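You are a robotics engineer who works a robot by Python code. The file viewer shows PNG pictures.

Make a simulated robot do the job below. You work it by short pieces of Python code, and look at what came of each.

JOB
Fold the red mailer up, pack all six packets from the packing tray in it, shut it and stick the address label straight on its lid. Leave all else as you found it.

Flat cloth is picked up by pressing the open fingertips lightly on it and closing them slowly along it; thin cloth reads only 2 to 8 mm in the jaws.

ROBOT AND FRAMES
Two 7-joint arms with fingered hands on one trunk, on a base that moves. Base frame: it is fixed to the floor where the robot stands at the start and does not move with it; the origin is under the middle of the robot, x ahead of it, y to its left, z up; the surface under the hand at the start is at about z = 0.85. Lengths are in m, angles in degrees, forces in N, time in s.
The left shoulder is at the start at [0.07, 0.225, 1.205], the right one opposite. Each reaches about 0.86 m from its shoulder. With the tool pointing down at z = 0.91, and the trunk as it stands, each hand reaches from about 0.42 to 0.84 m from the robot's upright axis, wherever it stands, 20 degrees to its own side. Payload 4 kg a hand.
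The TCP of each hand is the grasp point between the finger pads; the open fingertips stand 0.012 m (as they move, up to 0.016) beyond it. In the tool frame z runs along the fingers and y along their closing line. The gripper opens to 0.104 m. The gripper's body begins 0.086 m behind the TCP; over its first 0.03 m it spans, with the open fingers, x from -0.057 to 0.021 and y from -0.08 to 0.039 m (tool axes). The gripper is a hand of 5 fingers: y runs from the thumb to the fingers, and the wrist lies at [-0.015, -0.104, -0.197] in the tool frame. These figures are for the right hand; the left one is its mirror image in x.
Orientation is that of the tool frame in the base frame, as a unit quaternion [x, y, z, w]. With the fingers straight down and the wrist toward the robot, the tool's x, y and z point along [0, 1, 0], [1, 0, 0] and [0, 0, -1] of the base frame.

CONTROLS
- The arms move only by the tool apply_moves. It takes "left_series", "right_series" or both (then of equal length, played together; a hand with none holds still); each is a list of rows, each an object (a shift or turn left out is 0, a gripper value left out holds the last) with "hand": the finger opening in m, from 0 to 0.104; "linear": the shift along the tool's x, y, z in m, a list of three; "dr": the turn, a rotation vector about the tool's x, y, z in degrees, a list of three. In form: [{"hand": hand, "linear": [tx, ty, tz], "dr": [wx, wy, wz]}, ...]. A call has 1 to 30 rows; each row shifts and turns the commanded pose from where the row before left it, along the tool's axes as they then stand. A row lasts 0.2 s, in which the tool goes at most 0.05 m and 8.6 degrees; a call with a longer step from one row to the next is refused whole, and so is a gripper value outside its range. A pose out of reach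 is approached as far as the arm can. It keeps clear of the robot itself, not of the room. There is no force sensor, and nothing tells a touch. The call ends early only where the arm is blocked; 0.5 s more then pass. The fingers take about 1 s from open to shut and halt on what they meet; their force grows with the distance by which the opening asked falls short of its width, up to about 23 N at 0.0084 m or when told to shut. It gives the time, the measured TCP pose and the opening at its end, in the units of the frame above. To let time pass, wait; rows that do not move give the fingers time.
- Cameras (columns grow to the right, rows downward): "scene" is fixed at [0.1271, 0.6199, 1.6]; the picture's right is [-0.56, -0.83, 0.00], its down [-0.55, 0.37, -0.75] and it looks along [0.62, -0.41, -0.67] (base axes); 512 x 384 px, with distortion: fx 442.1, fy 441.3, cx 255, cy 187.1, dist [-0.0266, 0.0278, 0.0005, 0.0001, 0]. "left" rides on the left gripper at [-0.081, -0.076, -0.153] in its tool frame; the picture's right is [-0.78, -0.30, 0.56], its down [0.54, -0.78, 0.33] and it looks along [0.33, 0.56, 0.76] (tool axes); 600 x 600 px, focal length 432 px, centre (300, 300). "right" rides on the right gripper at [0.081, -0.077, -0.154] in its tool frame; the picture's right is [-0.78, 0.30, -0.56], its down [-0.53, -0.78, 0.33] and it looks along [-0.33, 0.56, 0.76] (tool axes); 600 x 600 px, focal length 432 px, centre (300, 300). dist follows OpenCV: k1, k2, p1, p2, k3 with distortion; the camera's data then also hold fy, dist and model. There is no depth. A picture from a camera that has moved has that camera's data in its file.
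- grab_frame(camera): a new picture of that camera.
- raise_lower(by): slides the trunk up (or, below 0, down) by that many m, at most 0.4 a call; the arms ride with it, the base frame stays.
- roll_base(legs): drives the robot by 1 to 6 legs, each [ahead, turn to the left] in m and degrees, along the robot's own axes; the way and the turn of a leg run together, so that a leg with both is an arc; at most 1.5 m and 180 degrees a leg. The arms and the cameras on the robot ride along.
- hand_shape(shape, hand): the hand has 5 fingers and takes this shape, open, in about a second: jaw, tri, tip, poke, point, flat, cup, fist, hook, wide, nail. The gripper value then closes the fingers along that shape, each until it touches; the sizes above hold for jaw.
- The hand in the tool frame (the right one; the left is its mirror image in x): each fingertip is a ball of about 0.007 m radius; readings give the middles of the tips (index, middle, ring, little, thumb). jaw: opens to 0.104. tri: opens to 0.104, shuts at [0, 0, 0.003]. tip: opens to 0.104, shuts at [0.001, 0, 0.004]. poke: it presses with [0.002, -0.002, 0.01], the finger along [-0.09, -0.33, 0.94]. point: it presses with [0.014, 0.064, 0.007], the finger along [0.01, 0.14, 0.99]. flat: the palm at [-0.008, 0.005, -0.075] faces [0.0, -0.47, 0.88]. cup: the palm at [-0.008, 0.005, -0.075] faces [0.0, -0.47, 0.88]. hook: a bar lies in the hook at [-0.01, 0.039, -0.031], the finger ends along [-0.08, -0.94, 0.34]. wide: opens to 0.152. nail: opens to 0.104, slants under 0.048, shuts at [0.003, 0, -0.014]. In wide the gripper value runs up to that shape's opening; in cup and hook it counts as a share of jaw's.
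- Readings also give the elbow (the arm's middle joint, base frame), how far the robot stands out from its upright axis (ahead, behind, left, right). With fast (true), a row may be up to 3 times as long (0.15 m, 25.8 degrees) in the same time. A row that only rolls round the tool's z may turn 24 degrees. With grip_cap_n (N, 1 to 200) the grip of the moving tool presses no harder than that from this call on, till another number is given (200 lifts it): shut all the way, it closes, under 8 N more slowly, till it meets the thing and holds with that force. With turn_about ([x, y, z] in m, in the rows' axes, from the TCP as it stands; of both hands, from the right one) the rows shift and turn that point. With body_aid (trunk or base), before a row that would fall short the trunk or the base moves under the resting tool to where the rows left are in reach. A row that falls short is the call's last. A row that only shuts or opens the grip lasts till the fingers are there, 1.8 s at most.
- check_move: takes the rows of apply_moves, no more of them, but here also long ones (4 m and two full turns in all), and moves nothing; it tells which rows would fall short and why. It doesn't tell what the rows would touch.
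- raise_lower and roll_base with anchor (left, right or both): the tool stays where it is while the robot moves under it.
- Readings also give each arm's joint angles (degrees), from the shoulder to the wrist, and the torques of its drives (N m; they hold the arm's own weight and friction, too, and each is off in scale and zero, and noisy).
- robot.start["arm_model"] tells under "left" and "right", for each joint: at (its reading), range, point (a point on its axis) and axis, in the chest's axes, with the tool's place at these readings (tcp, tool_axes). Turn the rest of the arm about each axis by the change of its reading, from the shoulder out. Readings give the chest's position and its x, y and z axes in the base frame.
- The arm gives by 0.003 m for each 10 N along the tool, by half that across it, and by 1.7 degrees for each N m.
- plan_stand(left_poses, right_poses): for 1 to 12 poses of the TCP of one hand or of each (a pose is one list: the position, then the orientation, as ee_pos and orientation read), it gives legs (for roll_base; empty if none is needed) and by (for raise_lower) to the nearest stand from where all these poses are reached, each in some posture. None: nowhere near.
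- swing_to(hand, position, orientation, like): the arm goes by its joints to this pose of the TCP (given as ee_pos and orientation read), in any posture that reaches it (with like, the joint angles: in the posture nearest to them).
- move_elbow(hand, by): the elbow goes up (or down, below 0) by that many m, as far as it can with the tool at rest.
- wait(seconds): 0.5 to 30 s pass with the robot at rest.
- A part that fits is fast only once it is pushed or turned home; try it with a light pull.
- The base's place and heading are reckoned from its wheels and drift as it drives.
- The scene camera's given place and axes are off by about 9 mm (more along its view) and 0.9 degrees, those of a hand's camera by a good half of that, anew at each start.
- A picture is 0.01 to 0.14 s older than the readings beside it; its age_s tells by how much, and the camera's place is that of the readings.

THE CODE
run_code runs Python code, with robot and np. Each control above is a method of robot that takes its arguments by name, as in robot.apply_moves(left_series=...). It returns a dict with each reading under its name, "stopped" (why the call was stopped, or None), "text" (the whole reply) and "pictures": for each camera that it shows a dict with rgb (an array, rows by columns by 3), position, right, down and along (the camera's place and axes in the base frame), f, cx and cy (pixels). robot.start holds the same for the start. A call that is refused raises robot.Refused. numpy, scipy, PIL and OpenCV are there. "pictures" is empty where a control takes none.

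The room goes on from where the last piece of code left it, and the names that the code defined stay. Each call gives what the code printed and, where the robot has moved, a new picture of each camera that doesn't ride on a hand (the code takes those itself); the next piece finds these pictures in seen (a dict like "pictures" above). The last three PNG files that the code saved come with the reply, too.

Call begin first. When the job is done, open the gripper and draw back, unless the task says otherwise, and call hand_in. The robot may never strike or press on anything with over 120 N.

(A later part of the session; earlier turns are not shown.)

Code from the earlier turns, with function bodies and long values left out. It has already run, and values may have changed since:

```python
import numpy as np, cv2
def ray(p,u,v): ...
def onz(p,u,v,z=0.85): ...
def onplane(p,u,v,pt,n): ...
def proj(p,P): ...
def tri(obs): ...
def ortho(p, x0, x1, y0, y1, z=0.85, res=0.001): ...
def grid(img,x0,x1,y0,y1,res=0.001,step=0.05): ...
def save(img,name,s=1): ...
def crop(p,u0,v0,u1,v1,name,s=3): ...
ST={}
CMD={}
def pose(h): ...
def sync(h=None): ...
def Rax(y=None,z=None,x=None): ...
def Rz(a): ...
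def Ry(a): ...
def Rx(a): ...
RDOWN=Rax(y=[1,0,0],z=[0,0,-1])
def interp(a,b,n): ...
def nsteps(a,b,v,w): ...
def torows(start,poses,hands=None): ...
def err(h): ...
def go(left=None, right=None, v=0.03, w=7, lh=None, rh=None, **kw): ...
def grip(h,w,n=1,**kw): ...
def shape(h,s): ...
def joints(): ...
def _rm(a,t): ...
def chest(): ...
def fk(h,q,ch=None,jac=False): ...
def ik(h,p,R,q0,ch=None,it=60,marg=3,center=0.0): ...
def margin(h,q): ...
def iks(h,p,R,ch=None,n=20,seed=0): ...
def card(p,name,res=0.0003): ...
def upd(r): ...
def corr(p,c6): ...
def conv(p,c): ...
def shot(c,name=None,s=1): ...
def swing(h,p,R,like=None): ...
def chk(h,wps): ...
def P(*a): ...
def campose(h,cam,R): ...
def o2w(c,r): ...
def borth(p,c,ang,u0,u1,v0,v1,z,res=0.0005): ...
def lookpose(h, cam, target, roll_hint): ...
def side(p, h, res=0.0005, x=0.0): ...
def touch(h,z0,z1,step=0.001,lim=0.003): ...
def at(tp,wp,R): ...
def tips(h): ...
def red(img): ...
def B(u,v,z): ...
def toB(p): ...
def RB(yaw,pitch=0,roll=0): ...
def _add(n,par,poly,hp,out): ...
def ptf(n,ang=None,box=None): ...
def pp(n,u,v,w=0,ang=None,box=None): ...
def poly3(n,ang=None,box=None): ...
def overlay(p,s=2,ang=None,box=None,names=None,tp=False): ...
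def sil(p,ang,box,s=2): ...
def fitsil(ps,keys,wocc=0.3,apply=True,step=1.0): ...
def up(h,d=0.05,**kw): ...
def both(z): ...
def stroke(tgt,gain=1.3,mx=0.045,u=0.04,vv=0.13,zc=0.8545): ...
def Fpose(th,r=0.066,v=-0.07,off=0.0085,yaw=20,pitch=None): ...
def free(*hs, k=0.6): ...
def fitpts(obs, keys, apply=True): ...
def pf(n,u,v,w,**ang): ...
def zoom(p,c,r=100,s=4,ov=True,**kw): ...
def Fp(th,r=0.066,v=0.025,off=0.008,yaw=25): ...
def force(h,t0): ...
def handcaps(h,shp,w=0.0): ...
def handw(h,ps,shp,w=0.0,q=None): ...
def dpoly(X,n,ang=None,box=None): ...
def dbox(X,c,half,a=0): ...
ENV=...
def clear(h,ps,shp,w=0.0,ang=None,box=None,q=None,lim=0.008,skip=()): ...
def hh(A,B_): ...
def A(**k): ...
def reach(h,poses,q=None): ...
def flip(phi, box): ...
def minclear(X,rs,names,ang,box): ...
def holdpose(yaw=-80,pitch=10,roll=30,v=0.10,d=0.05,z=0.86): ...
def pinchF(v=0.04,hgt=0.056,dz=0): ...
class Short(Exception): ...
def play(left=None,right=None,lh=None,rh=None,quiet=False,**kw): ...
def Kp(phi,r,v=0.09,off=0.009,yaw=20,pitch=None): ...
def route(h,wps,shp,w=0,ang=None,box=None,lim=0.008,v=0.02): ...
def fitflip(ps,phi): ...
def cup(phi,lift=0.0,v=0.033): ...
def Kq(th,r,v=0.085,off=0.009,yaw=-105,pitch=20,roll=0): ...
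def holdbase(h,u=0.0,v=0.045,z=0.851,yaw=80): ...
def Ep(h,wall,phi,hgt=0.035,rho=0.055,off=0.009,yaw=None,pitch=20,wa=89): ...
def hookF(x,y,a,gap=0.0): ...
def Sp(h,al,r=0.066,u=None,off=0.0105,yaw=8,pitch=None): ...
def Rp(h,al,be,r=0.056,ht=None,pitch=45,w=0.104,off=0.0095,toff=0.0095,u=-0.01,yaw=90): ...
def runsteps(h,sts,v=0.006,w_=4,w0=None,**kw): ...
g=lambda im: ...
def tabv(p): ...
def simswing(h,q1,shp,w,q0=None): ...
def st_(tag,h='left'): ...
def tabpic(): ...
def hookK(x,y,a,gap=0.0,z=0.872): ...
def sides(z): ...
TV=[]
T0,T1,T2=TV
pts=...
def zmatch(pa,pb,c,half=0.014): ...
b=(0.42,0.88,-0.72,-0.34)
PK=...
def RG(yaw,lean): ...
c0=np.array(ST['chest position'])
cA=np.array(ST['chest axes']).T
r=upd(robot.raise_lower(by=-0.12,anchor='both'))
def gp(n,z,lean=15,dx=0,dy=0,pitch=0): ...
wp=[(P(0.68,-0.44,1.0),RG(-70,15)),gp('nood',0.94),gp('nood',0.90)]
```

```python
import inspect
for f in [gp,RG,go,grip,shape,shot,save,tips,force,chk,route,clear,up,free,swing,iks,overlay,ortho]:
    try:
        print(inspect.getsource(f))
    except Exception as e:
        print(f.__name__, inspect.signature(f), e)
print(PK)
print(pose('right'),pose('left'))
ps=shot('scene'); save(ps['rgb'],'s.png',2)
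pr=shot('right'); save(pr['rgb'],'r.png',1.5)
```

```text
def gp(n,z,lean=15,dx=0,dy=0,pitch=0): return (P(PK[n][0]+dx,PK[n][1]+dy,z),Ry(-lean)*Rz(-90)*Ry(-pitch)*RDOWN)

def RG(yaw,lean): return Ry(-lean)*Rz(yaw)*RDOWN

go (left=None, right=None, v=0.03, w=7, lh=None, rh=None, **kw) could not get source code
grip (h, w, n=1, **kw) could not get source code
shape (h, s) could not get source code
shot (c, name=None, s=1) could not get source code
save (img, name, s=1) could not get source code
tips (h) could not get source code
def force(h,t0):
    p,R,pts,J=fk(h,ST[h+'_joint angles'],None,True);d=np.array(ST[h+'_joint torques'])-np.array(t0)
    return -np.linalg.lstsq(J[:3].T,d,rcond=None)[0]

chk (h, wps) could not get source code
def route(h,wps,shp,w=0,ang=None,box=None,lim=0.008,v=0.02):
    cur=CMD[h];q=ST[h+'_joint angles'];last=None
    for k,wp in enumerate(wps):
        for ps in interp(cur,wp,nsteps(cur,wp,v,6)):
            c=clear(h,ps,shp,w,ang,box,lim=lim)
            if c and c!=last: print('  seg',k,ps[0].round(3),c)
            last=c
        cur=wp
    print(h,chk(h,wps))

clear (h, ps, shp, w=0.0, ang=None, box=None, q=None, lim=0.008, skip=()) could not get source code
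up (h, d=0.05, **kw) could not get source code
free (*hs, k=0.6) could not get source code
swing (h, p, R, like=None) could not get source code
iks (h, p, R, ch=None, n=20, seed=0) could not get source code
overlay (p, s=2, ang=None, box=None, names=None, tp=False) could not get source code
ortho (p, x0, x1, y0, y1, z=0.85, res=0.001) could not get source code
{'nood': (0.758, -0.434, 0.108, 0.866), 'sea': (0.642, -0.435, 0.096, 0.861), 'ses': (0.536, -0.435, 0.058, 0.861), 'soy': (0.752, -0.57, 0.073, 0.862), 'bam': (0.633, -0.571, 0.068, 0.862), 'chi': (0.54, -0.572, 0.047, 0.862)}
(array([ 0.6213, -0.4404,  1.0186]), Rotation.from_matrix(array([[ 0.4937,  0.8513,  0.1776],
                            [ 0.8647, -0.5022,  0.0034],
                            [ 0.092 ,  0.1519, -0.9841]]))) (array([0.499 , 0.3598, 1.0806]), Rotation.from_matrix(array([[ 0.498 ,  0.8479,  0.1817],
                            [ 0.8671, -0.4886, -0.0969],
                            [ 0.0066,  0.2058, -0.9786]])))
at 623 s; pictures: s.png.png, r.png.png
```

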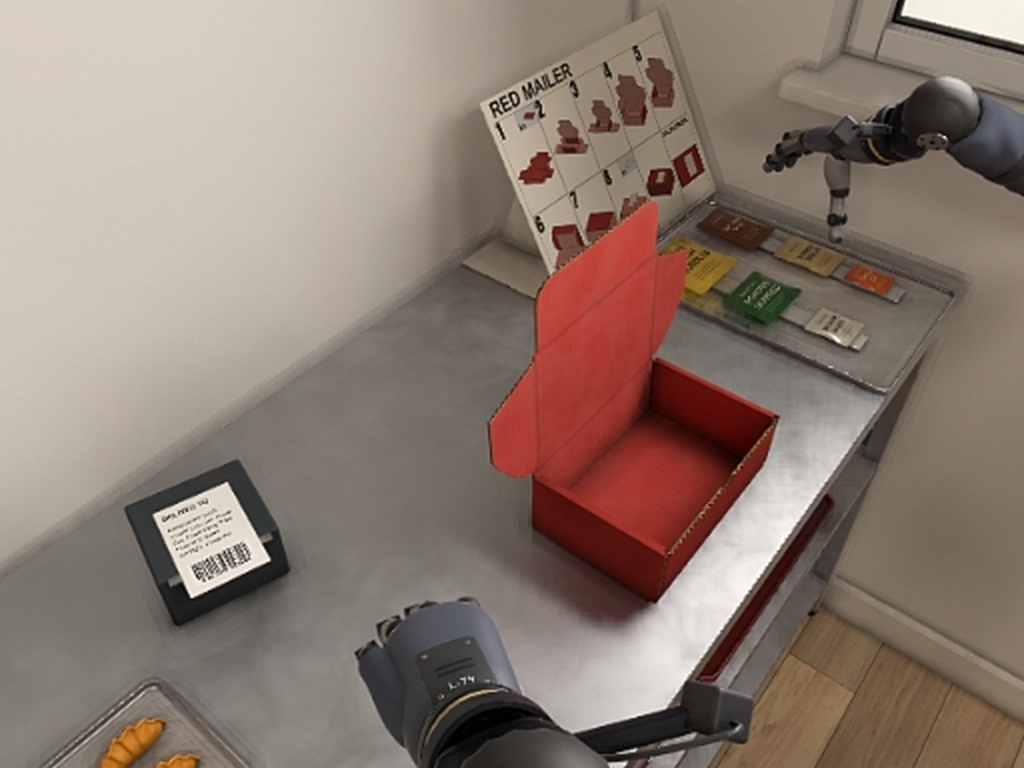

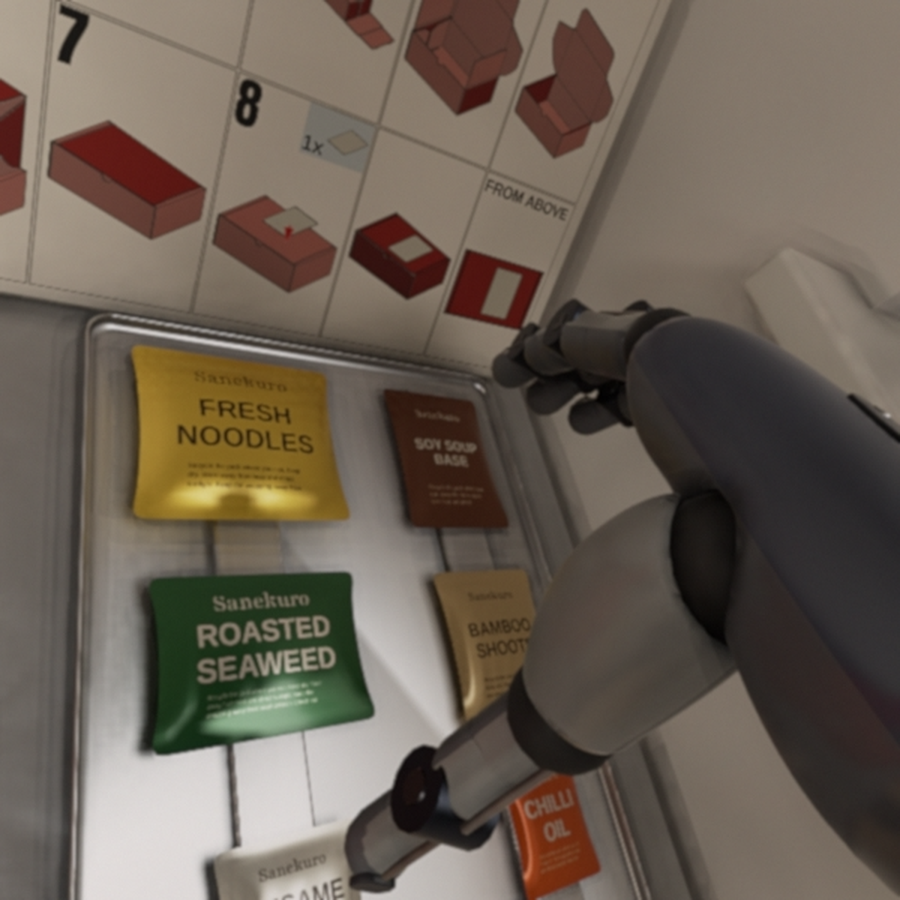

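```python
free('right')
wp=[(P(0.68,-0.44,1.0),RG(-70,15)),gp('nood',0.94,pitch=2),gp('nood',0.90,pitch=2)]
route('right',wp,'jaw',0.104)
go(right=wp,v=0.025,w=6)
joints(); print(tips('right').round(4))
ps=shot('scene'); crop(ps,280,40,512,220,'s',4)
pr=shot('right','r',1.5)
```

```text
right every row is in reach
right at [ 0.7569 -0.4352  0.9016] err mm [-1.1 -1.2  1.6] deg [-0.2 -0.  -0.1] w 0.1279
L [-7.3, 85.0, 35.4, 118.1, 100.5, -68.1, -1.9] elb [0.1315 0.5538 1.1076]
R [68.0, 32.2, -49.8, 57.1, 16.7, -97.0, 103.4] elb [ 0.3916 -0.3867  1.0309]
[[ 0.7613 -0.5058  0.9107]
 [ 0.7441 -0.5059  0.905 ]
 [ 0.7279 -0.5062  0.9039]
 [ 0.7072 -0.5019  0.9187]
 [ 0.7564 -0.363   0.9042]]
at 626 s; pictures: scene, s.png, r.png
```

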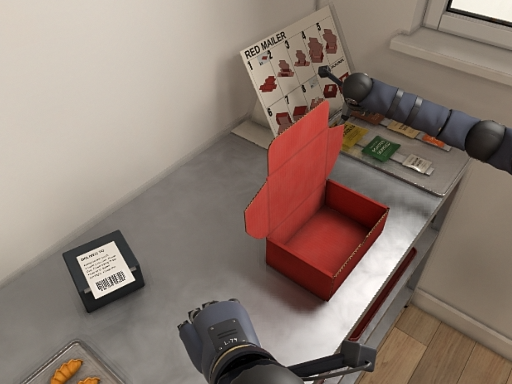

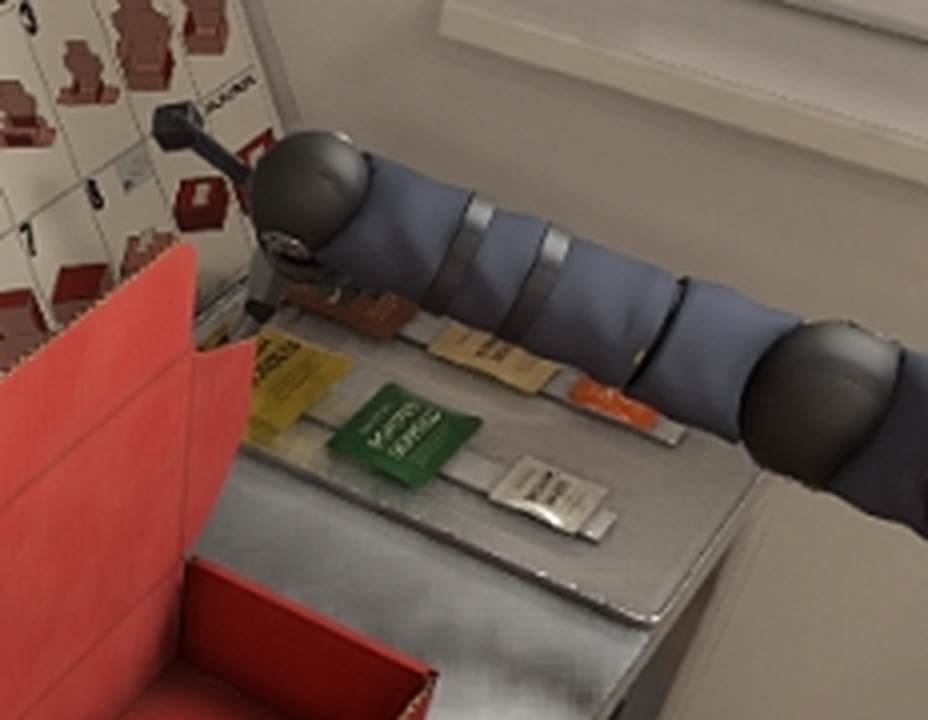

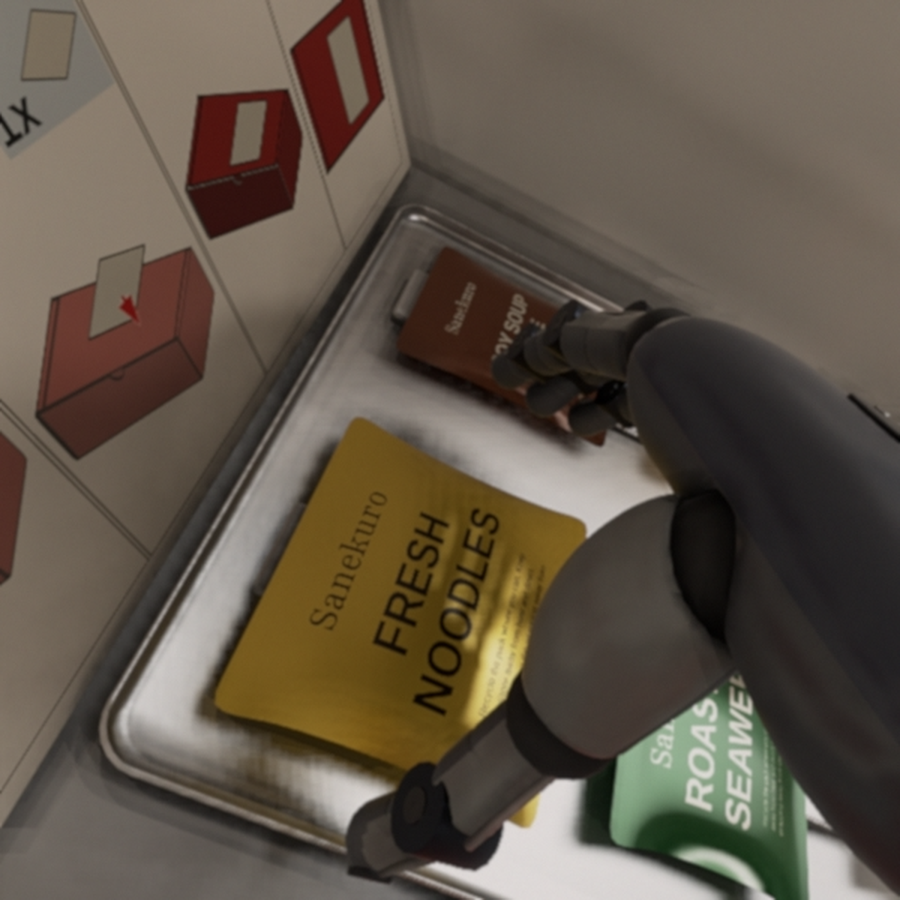

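```python
ims=[]
for z in (0.866,0.858):
    im=ortho(pr,0.68,0.85,-0.54,-0.33,z,0.0003); im=grid(im,0.68,0.85,-0.54,-0.33,0.0003,0.01); ims.append(im)
save(np.hstack(ims),'o')
```

```text
at 626 s; pictures: o.png
```

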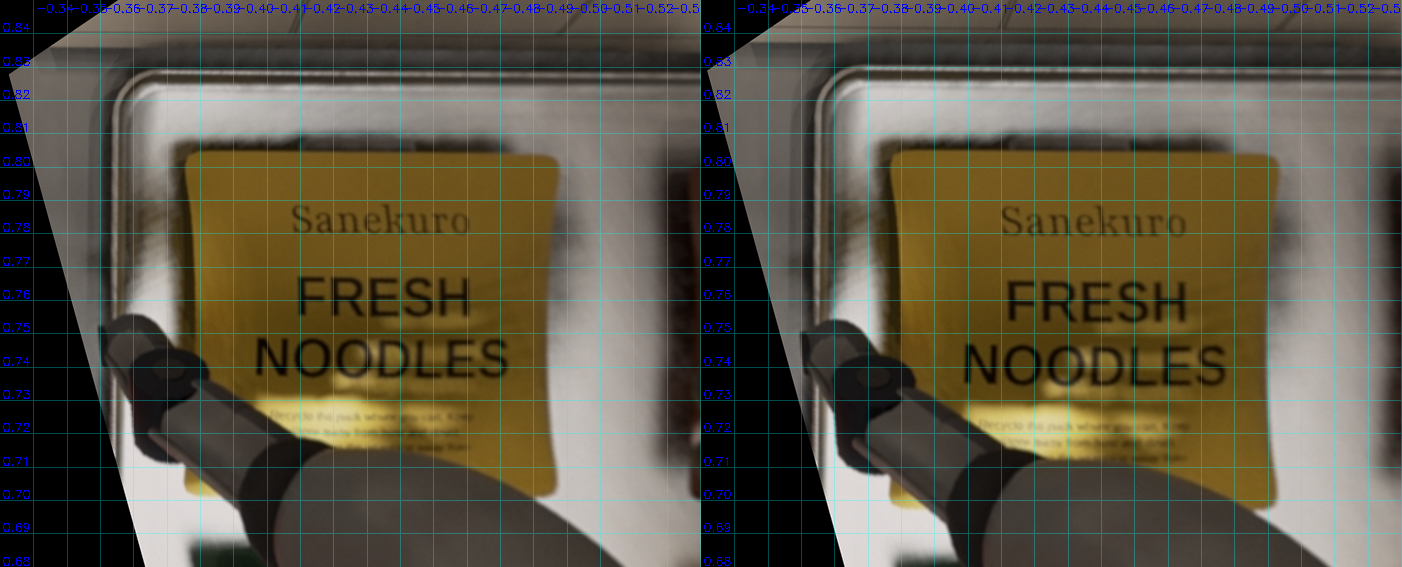

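```python
pr0=pr
go(right=gp('nood',0.878,pitch=2,dy=-0.010,dx=0.001),v=0.01)
print(tips('right').round(4))
pr=shot('right','r',1.5)
ims=[]
for p in (pr0,pr):
    im=ortho(p,0.68,0.85,-0.54,-0.33,0.866,0.0003); im=grid(im,0.68,0.85,-0.54,-0.33,0.0003,0.01); ims.append(im)
save(np.hstack(ims),'o')
print(pr0['position'],pr['position'])
```

```text
right at [ 0.7588 -0.4442  0.879 ] err mm [-0.2 -0.2  1. ] deg [-0.3  0.1 -0.1] w 0.1279
[[ 0.7632 -0.5149  0.8882]
 [ 0.7459 -0.5149  0.8826]
 [ 0.7298 -0.5152  0.8815]
 [ 0.7091 -0.5109  0.8963]
 [ 0.7582 -0.3721  0.8814]]
[ 0.7984 -0.3527  1.0702] [ 0.7989 -0.3629  1.0473]
at 627 s; pictures: scene, r.png, o.png
```

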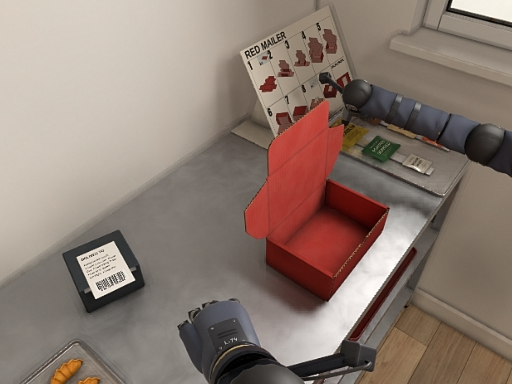

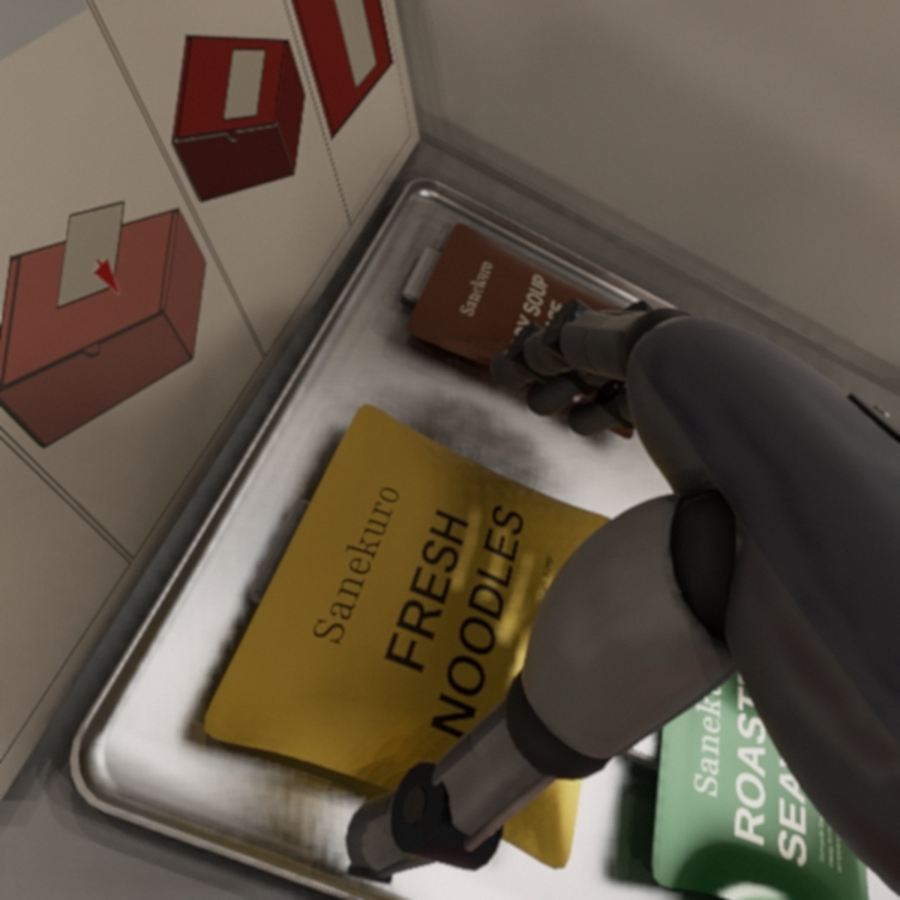

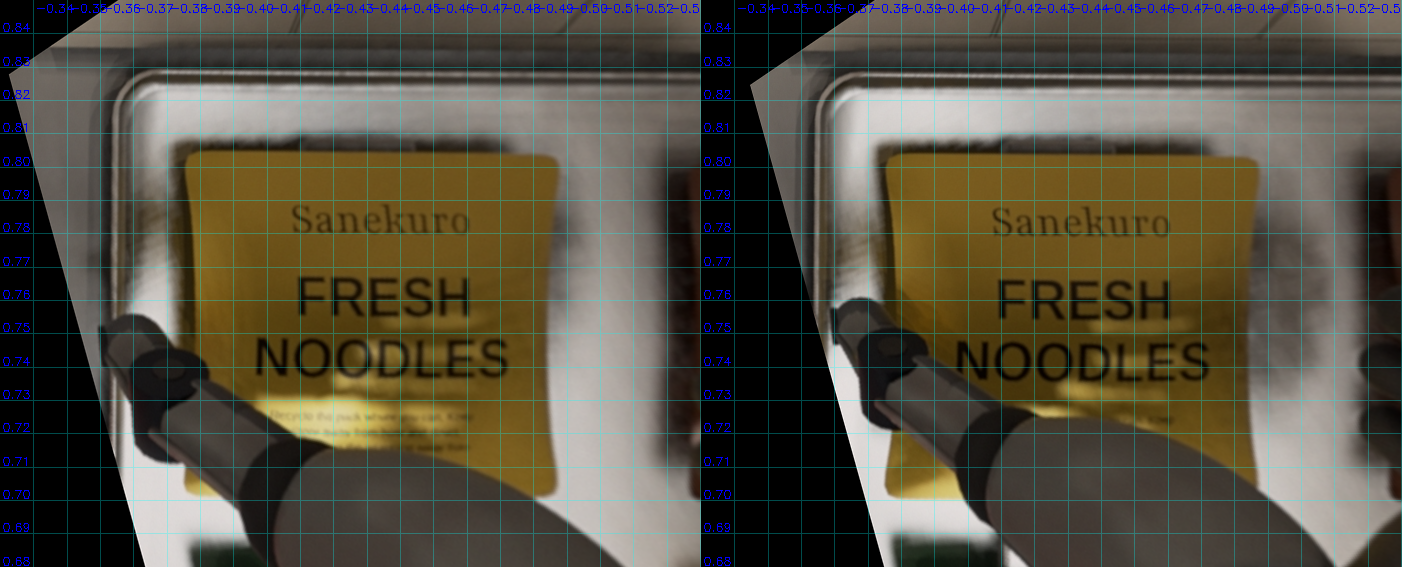

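```python
t0=ST['right_joint torques']
go(right=gp('nood',0.8575,pitch=2,dy=-0.0115,dx=0.000),v=0.005)
print(tips('right').round(4), force('right',t0).round(1))
pr=shot('right','r0',1.2)
# close gradually, centring the hand on the packet as it closes
n=5
ws=np.linspace(0.124,0.108,n)
play(right=interp(CMD['right'],gp('nood',0.858,pitch=2,dy=-0.005),n),rh=list(ws),grip_cap_n=10)
grip('right',0.085,grip_cap_n=10)
print(tips('right').round(4), force('right',t0).round(1))
pr=shot('right','r',1.2)
```

```text
right at [ 0.7574 -0.4455  0.8594] err mm [-0.6  0.   1.9] deg [-0.2 -0.  -0.1] w 0.1283
[[ 0.7618 -0.5161  0.8685]
 [ 0.7446 -0.5161  0.8628]
 [ 0.7284 -0.5164  0.8617]
 [ 0.7077 -0.5122  0.8765]
 [ 0.758  -0.3731  0.861 ]] [0.6 1.9 0.2]
right at [ 0.7557 -0.4397  0.8635] err mm [-2.3 -0.7  5.5] deg [-0.1 -0.3  0.1] w 0.1216
right width 0.1146 None
[[ 0.7616 -0.4979  0.8661]
 [ 0.7454 -0.5021  0.8622]
 [ 0.728  -0.5024  0.8595]
 [ 0.7081 -0.498   0.8752]
 [ 0.7572 -0.38    0.8624]] [-1.7  1.3  7.4]
at 631 s; pictures: scene, r0.png, r.png
```

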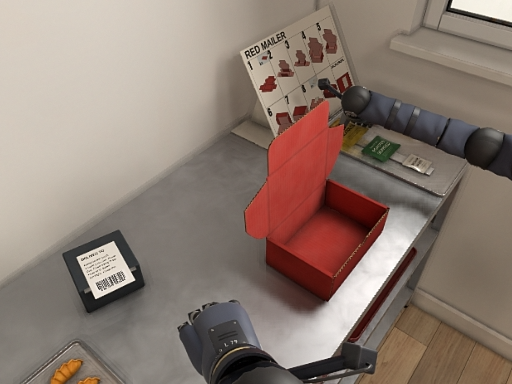

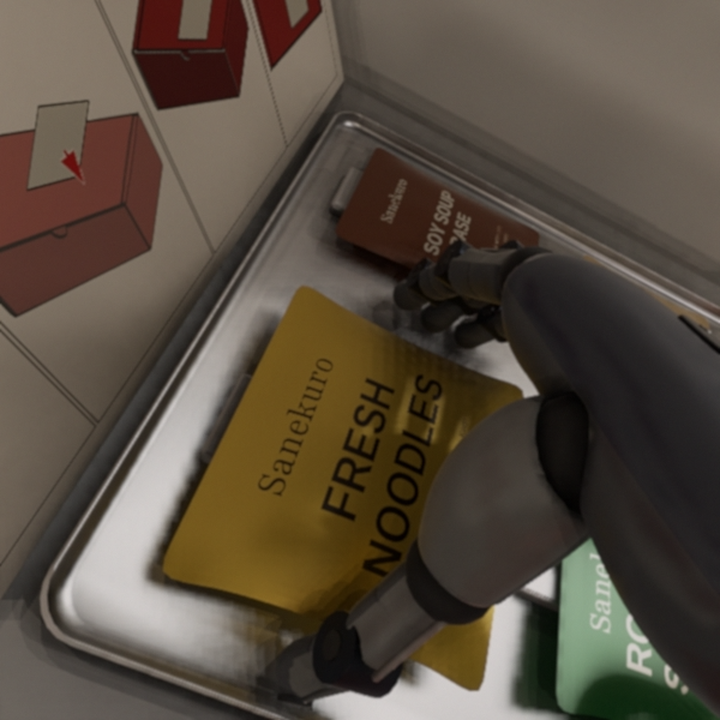

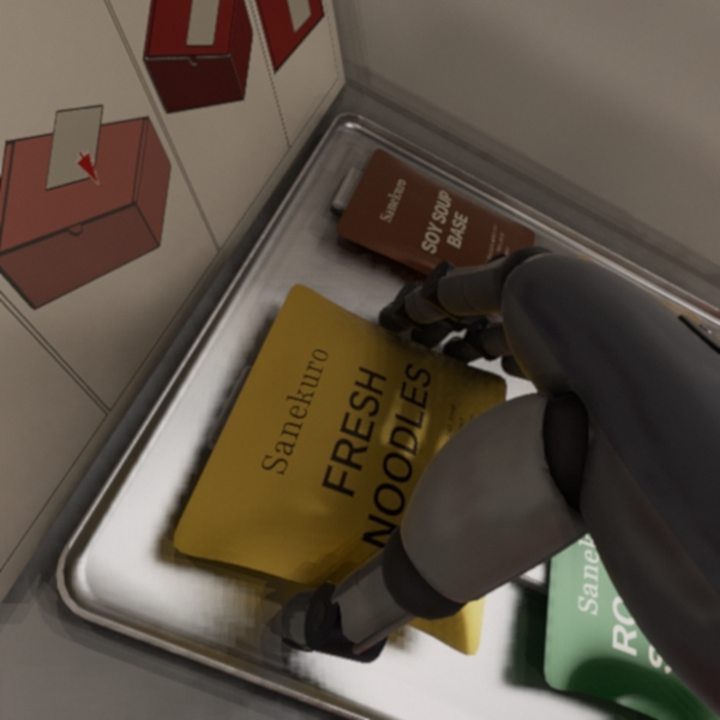

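```python
go(right=gp('nood',0.875,pitch=2,dy=-0.005),v=0.004)
go(right=gp('nood',0.905,pitch=2,dy=-0.005),v=0.008)
print(tips('right').round(4), force('right',t0).round(1))
pr=shot('right','r',1.3)
ps=shot('scene'); crop(ps,280,40,512,220,'s',4)
```

```text
right at [ 0.7562 -0.4406  0.8748] err mm [-1.8 -1.6 -0.2] deg [-0.4  0.3  0. ] w 0.1004
right at [ 0.7562 -0.4404  0.9039] err mm [-1.8 -1.4 -1.1] deg [-0.4  0.3  0. ] w 0.1003
[[ 0.7619 -0.4988  0.9058]
 [ 0.7453 -0.4996  0.9011]
 [ 0.728  -0.4983  0.8993]
 [ 0.7076 -0.4971  0.9141]
 [ 0.7591 -0.3821  0.9005]] [-1.1 -0.1 -2.2]
at 634 s; pictures: scene, r.png, s.png
```

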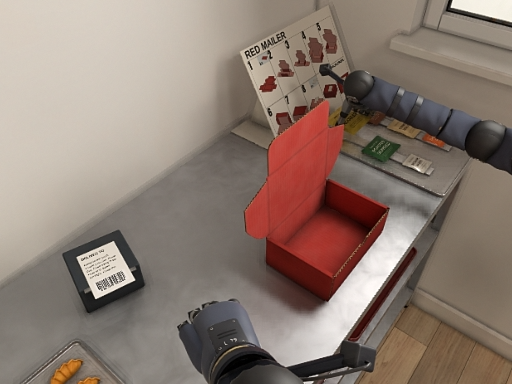

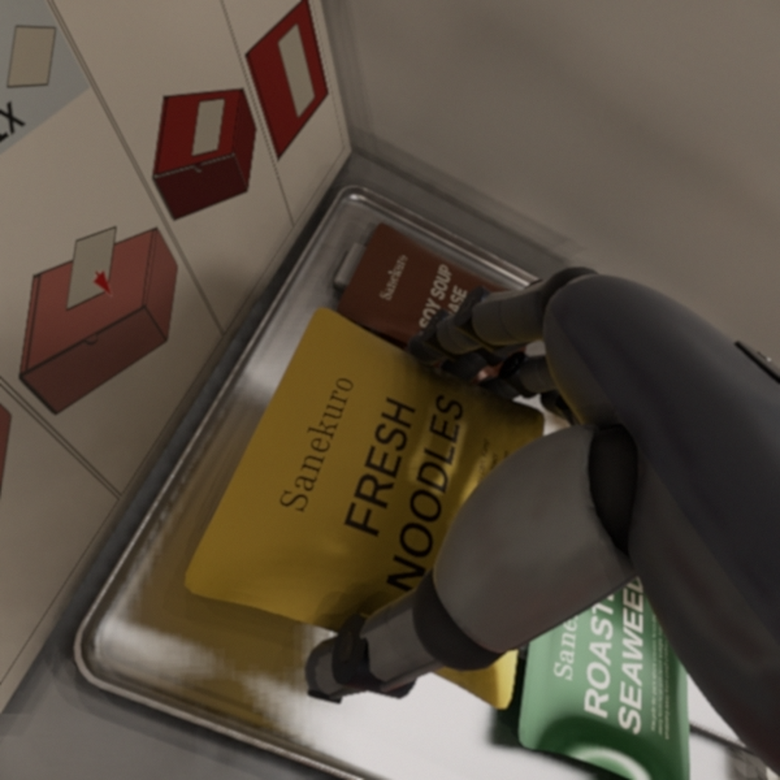

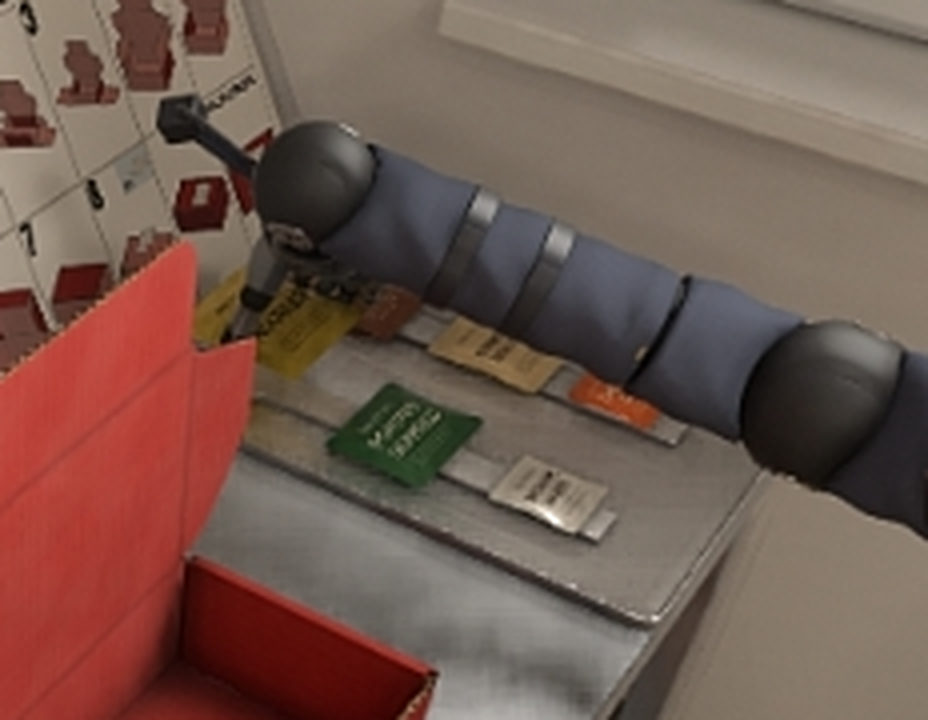

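```python
def route2(h,wps,shp,w,lim=0.012):
    cur=CMD[h];q=ST[h+'_joint angles'];last=None
    for k,wp in enumerate(wps):
        for ps_ in interp(cur,wp,nsteps(cur,wp,0.02,6)):
            q,e,_=ik(h,ps_[0],ps_[1],q,center=0.2)
            c=clear(h,ps_,shp,w,q=q,lim=lim)
            if c and c!=last: print('  seg',k,ps_[0].round(3),c)
            last=c
        print(k,np.round(q),'e',round(e,4))
        cur=wp
    print(h,chk(h,wps))
wpn=[gp('nood',0.95,pitch=2,dy=-0.005,dx=-0.02),(P(0.64,-0.42,0.98),RG(-60,12)),(P(0.60,-0.38,0.98),RG(0,8)),(P(0.56,-0.30,0.98),RG(60,5)),(P(0.55,-0.2,0.98),RG(90,3)),(B(-0.005,0.02,0.98),RB(90)),(B(0.008,0.022,0.94),RB(90)),(B(0.008,0.022,0.868),RB(90))]
route2('right',wpn,'jaw',0.104)
```

```text
0 [ 80.  41. -70.  64.  35. -99. 110.] e 0.0
1 [ 92.  65. -86. 103.  48. -91. 100.] e 0.0
2 [ 72.  79. -64. 112.  64. -62.  38.] e 0.0
3 [ 65.  71. -51. 105. 102. -70. -32.] e 0.0
4 [ 76.  55. -62.  99. 110. -80. -48.] e 0.0
5 [ 81.  30. -69.  91. 101. -75. -31.] e 0.0
6 [ 77.  29. -69.  88.  98. -73. -34.] e 0.0
  seg 7 [ 0.583 -0.024  0.922] middle/Il:11 middle/Pl:11
  seg 7 [ 0.583 -0.024  0.904] middle/Il:10 middle/Pl:11
  seg 7 [ 0.583 -0.024  0.886] middle/Il:10 middle/Pl:12
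  seg 7 [ 0.583 -0.024  0.868] indextip/base:4 middletip/base:4 thumbtip/base:6 indextip/table:7 middletip/table:7 ringtip/base:8 thumbtip/table:9
7 [ 68.  29. -69.  87.  92. -69. -38.] e 0.0
right every row is in reach
at 634 s; pictures: scene
```

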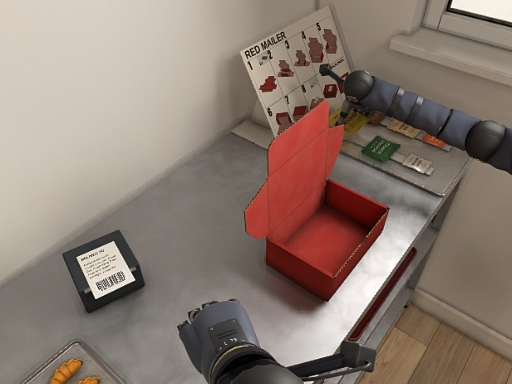

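```python
go(right=wpn[:6],v=0.02,w=5)
joints()
pr=shot('right'); save(overlay(pr,1.5 if False else 2),'r',0.7)
ps=shot('scene'); save(overlay(ps,2),'s')
```

```text
right at [ 0.5673 -0.0256  0.9787] err mm [-2.8  0.4 -1.3] deg [-0.4 -0.2 -0. ] w 0.0992
L [-7.1, 85.2, 35.4, 117.9, 100.7, -68.2, -1.9] elb [0.13   0.5552 1.1069]
R [72.2, 26.1, -54.6, 91.9, 92.0, -84.9, -29.2] elb [ 0.416  -0.3537  1.0425]
at 645 s; pictures: scene, r.png, s.png
```

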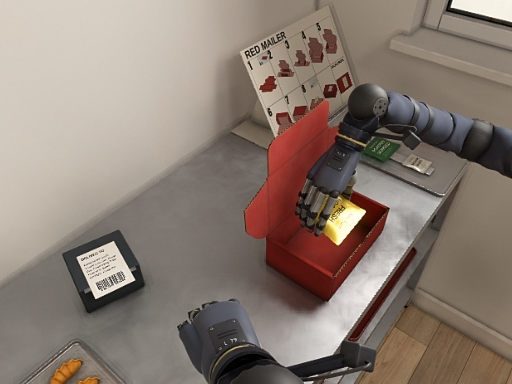

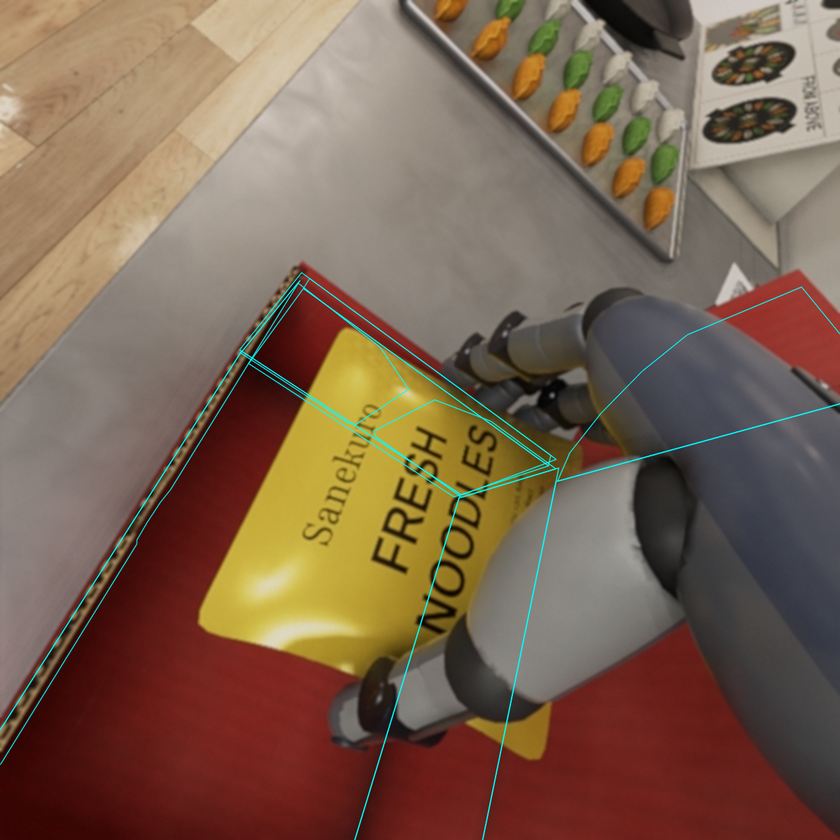

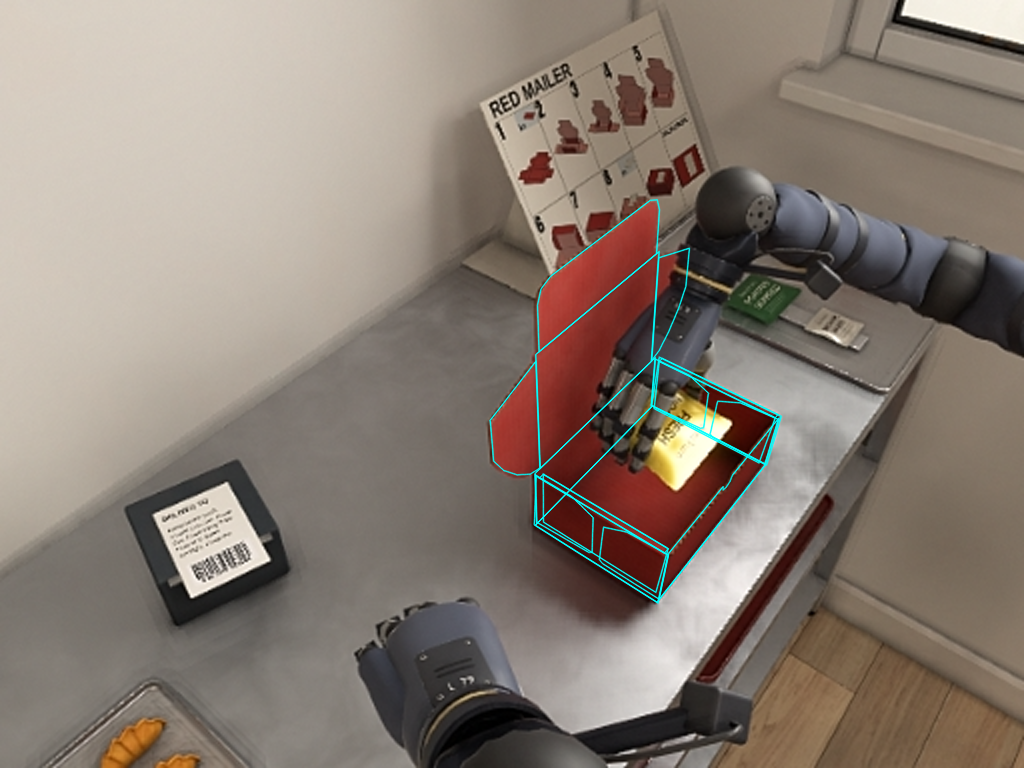

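```python
free('right')
t0=ST['right_joint torques']
go(right=[(B(0.010,0.022,0.945),RB(90)),(B(0.010,0.022,0.885),RB(90))],v=0.015)
go(right=(B(0.012,0.022,0.867),RB(90)),v=0.005)
print(tips('right').round(4), force('right',t0).round(1))
grip('right',0.116,n=2)
print(tips('right').round(4))
go(right=[(B(0.012,0.022,0.90),RB(90)),(B(0.0,0.02,0.98),RB(90))],v=0.015)
pr=shot('right'); save(overlay(pr,2),'r',0.7)
ps=shot('scene'); save(overlay(ps,2),'s')
```

```text
right at [ 0.5847 -0.0253  0.8842] err mm [-0.4 -1.2 -0.8] deg [0.  0.  0.1] w 0.0992
right at [ 0.5865 -0.0249  0.8685] err mm [-0.6 -0.8  1.5] deg [0.1 0.1 0.1] w 0.1005
[[ 0.5805  0.0349  0.8676]
 [ 0.5978  0.0349  0.8654]
 [ 0.6134  0.0339  0.8691]
 [ 0.6309  0.0323  0.8889]
 [ 0.5847 -0.0818  0.8662]] [1.9 0.1 0.4]
right width 0.1171 None
[[ 0.5805  0.0401  0.8693]
 [ 0.5973  0.0398  0.8668]
 [ 0.6148  0.041   0.8711]
 [ 0.6306  0.0376  0.8915]
 [ 0.5853 -0.0916  0.8705]]
right at [ 0.5742 -0.0269  0.98  ] err mm [-0.9 -0.9  0. ] deg [0.  0.  0.1] w 0.1166
at 652 s; pictures: scene, r.png, s.png
```

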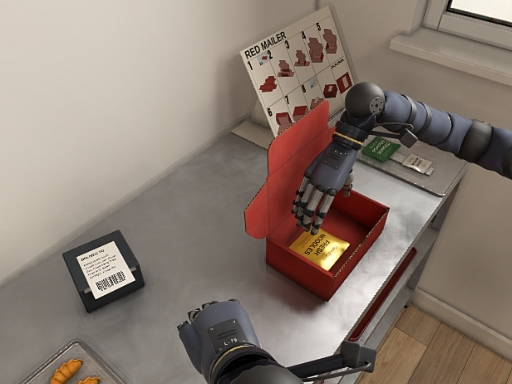

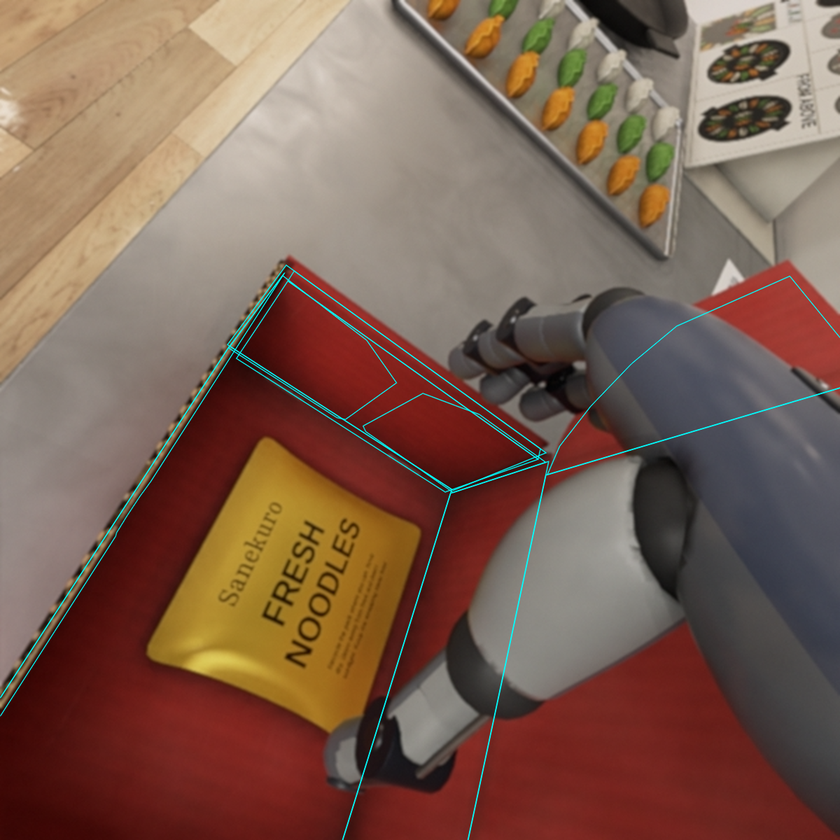

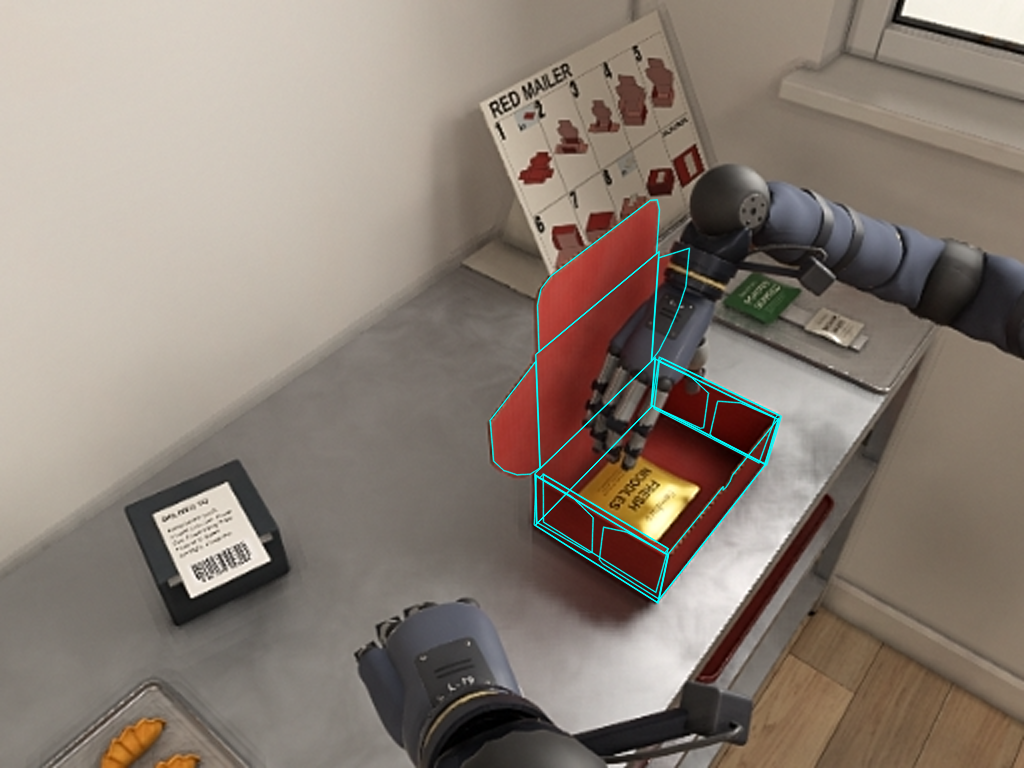

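```python
BACK=[(P(0.55,-0.2,0.99),RG(90,3)),(P(0.56,-0.30,0.99),RG(60,5)),(P(0.60,-0.38,0.99),RG(0,8)),(P(0.62,-0.42,0.98),RG(-60,12))]
go(right=BACK,v=0.04,w=8)
shape('right','tip'); grip('right',0.08)
wp=[gp('ses',0.94,dy=-0.003),gp('ses',0.89,dy=-0.003)]
route2('right',wp,'tip',0.08)
go(right=wp,v=0.025,w=7); joints()
def lookp(n,z=None):
    global pr
    pr=shot('right','r',1.2);a,b=PK[n][:2];a=round(a,2);b=round(b,2)
    im=ortho(pr,a-0.08,a+0.08,b-0.08,b+0.08,z or PK[n][3],0.0002);im=grid(im,a-0.08,a+0.08,b-0.08,b+0.08,0.0002,0.02)
    for t in tips('right')[[0,4]]: cv2.circle(im,(int((b+0.08-t[1])/0.0002),int((a+0.08-t[0])/0.0002)),35,(255,0,255),1)
    save(im,'o');print('ortho: a=%.3f-0.0002*row, b=%.3f-0.0002*col'%(a+0.08,b+0.08));print(tips('right').round(4))
lookp('ses')
```

```text
right at [ 0.6196 -0.4207  0.9804] err mm [-0.4 -0.7  0.4] deg [-0.1  0.2  0. ] w 0.1166
right width 0.0789 None
0 [  91.   74.  -91.  118.   54. -106.  134.] e 0.0
1 [  79.   73.  -86.  117.   48. -102.  137.] e 0.0
right every row is in reach
right at [ 0.5362 -0.4386  0.8898] err mm [ 0.2 -0.6 -0.2] deg [ 0.2  0.2 -0.2] w 0.0792
L [-7.0, 85.5, 35.5, 117.7, 101.1, -68.3, -1.8] elb [0.132  0.5551 1.1045]
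R [49.9, 69.5, -51.3, 116.7, 40.4, -109.6, 128.4] elb [ 0.2284 -0.5301  1.0499]
ortho: a=0.620-0.0002*row, b=-0.350-0.0002*col
[[ 0.5379 -0.4845  0.8867]
 [ 0.5157 -0.4347  0.9325]
 [ 0.4975 -0.4317  0.937 ]
 [ 0.485  -0.4296  0.9409]
 [ 0.5369 -0.3909  0.8868]]
at 661 s; pictures: scene, r.png, o.png
```

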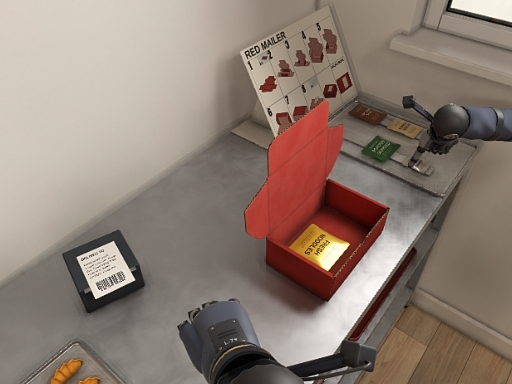

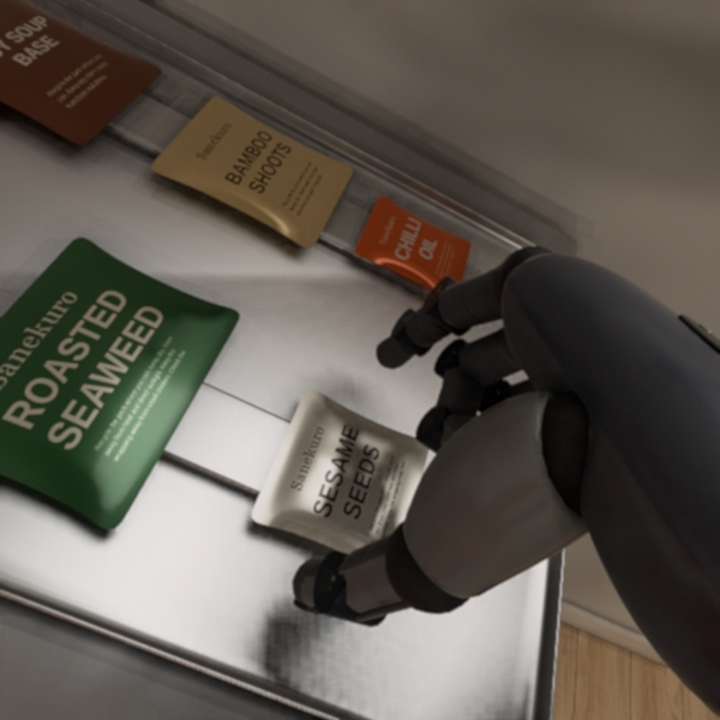

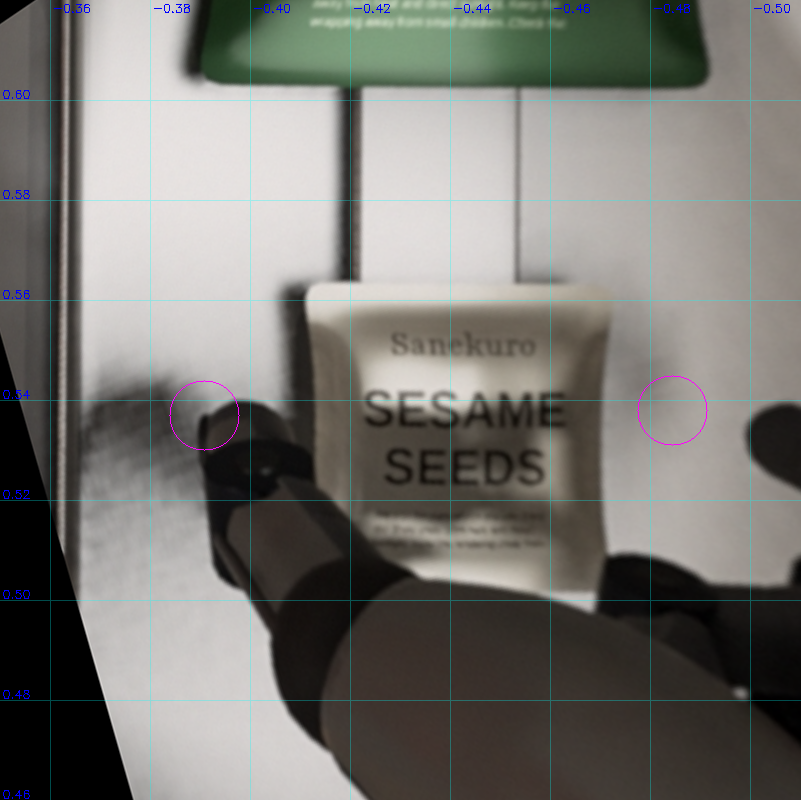

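```python
def pick(n,a,b,cap=8,zt=0.8635,lean=15,wclose=None):
    global pr
    PK[n]=(a,b)+PK[n][2:]
    free('right');t0=ST['right_joint torques']
    go(right=gp(n,0.878,lean),v=0.012,quiet=True)
    go(right=gp(n,zt,lean),v=0.005)
    print(tips('right')[[0,4]].round(4), force('right',t0).round(1))
    grip('right',PK[n][2]-0.02 if wclose is None else wclose,n=2,grip_cap_n=cap)
    print(tips('right')[[0,4]].round(4), force('right',t0).round(1))
    pr=shot('right');im0=pr['rgb']
    go(right=gp(n,0.875,lean),v=0.004,quiet=True)
    go(right=gp(n,0.91,lean),v=0.012)
    print(tips('right')[[0,4]].round(4))
    pr=shot('right');save(np.hstack([im0,pr['rgb']]),'r',1.2)
pick('ses',0.533,-0.440)
```

```text
right at [ 0.5334 -0.4413  0.8651] err mm [ 0.4 -1.3  1.6] deg [ 0.2  0.2 -0.2] w 0.0791
[[ 0.5351 -0.4872  0.862 ]
 [ 0.535  -0.3932  0.8621]] [ 4.4 -0.4 -3.1]
right width 0.0519 None
[[ 0.5329 -0.4724  0.8625]
 [ 0.5331 -0.4053  0.8634]] [ 4.3  0.2 -1. ]
right at [ 0.5323 -0.44    0.911 ] err mm [-0.7 -0.   1. ] deg [ 0.1  0.2 -0.1] w 0.0504
[[ 0.5328 -0.4697  0.9077]
 [ 0.5327 -0.4035  0.9081]]
at 666 s; pictures: scene, r.png
```

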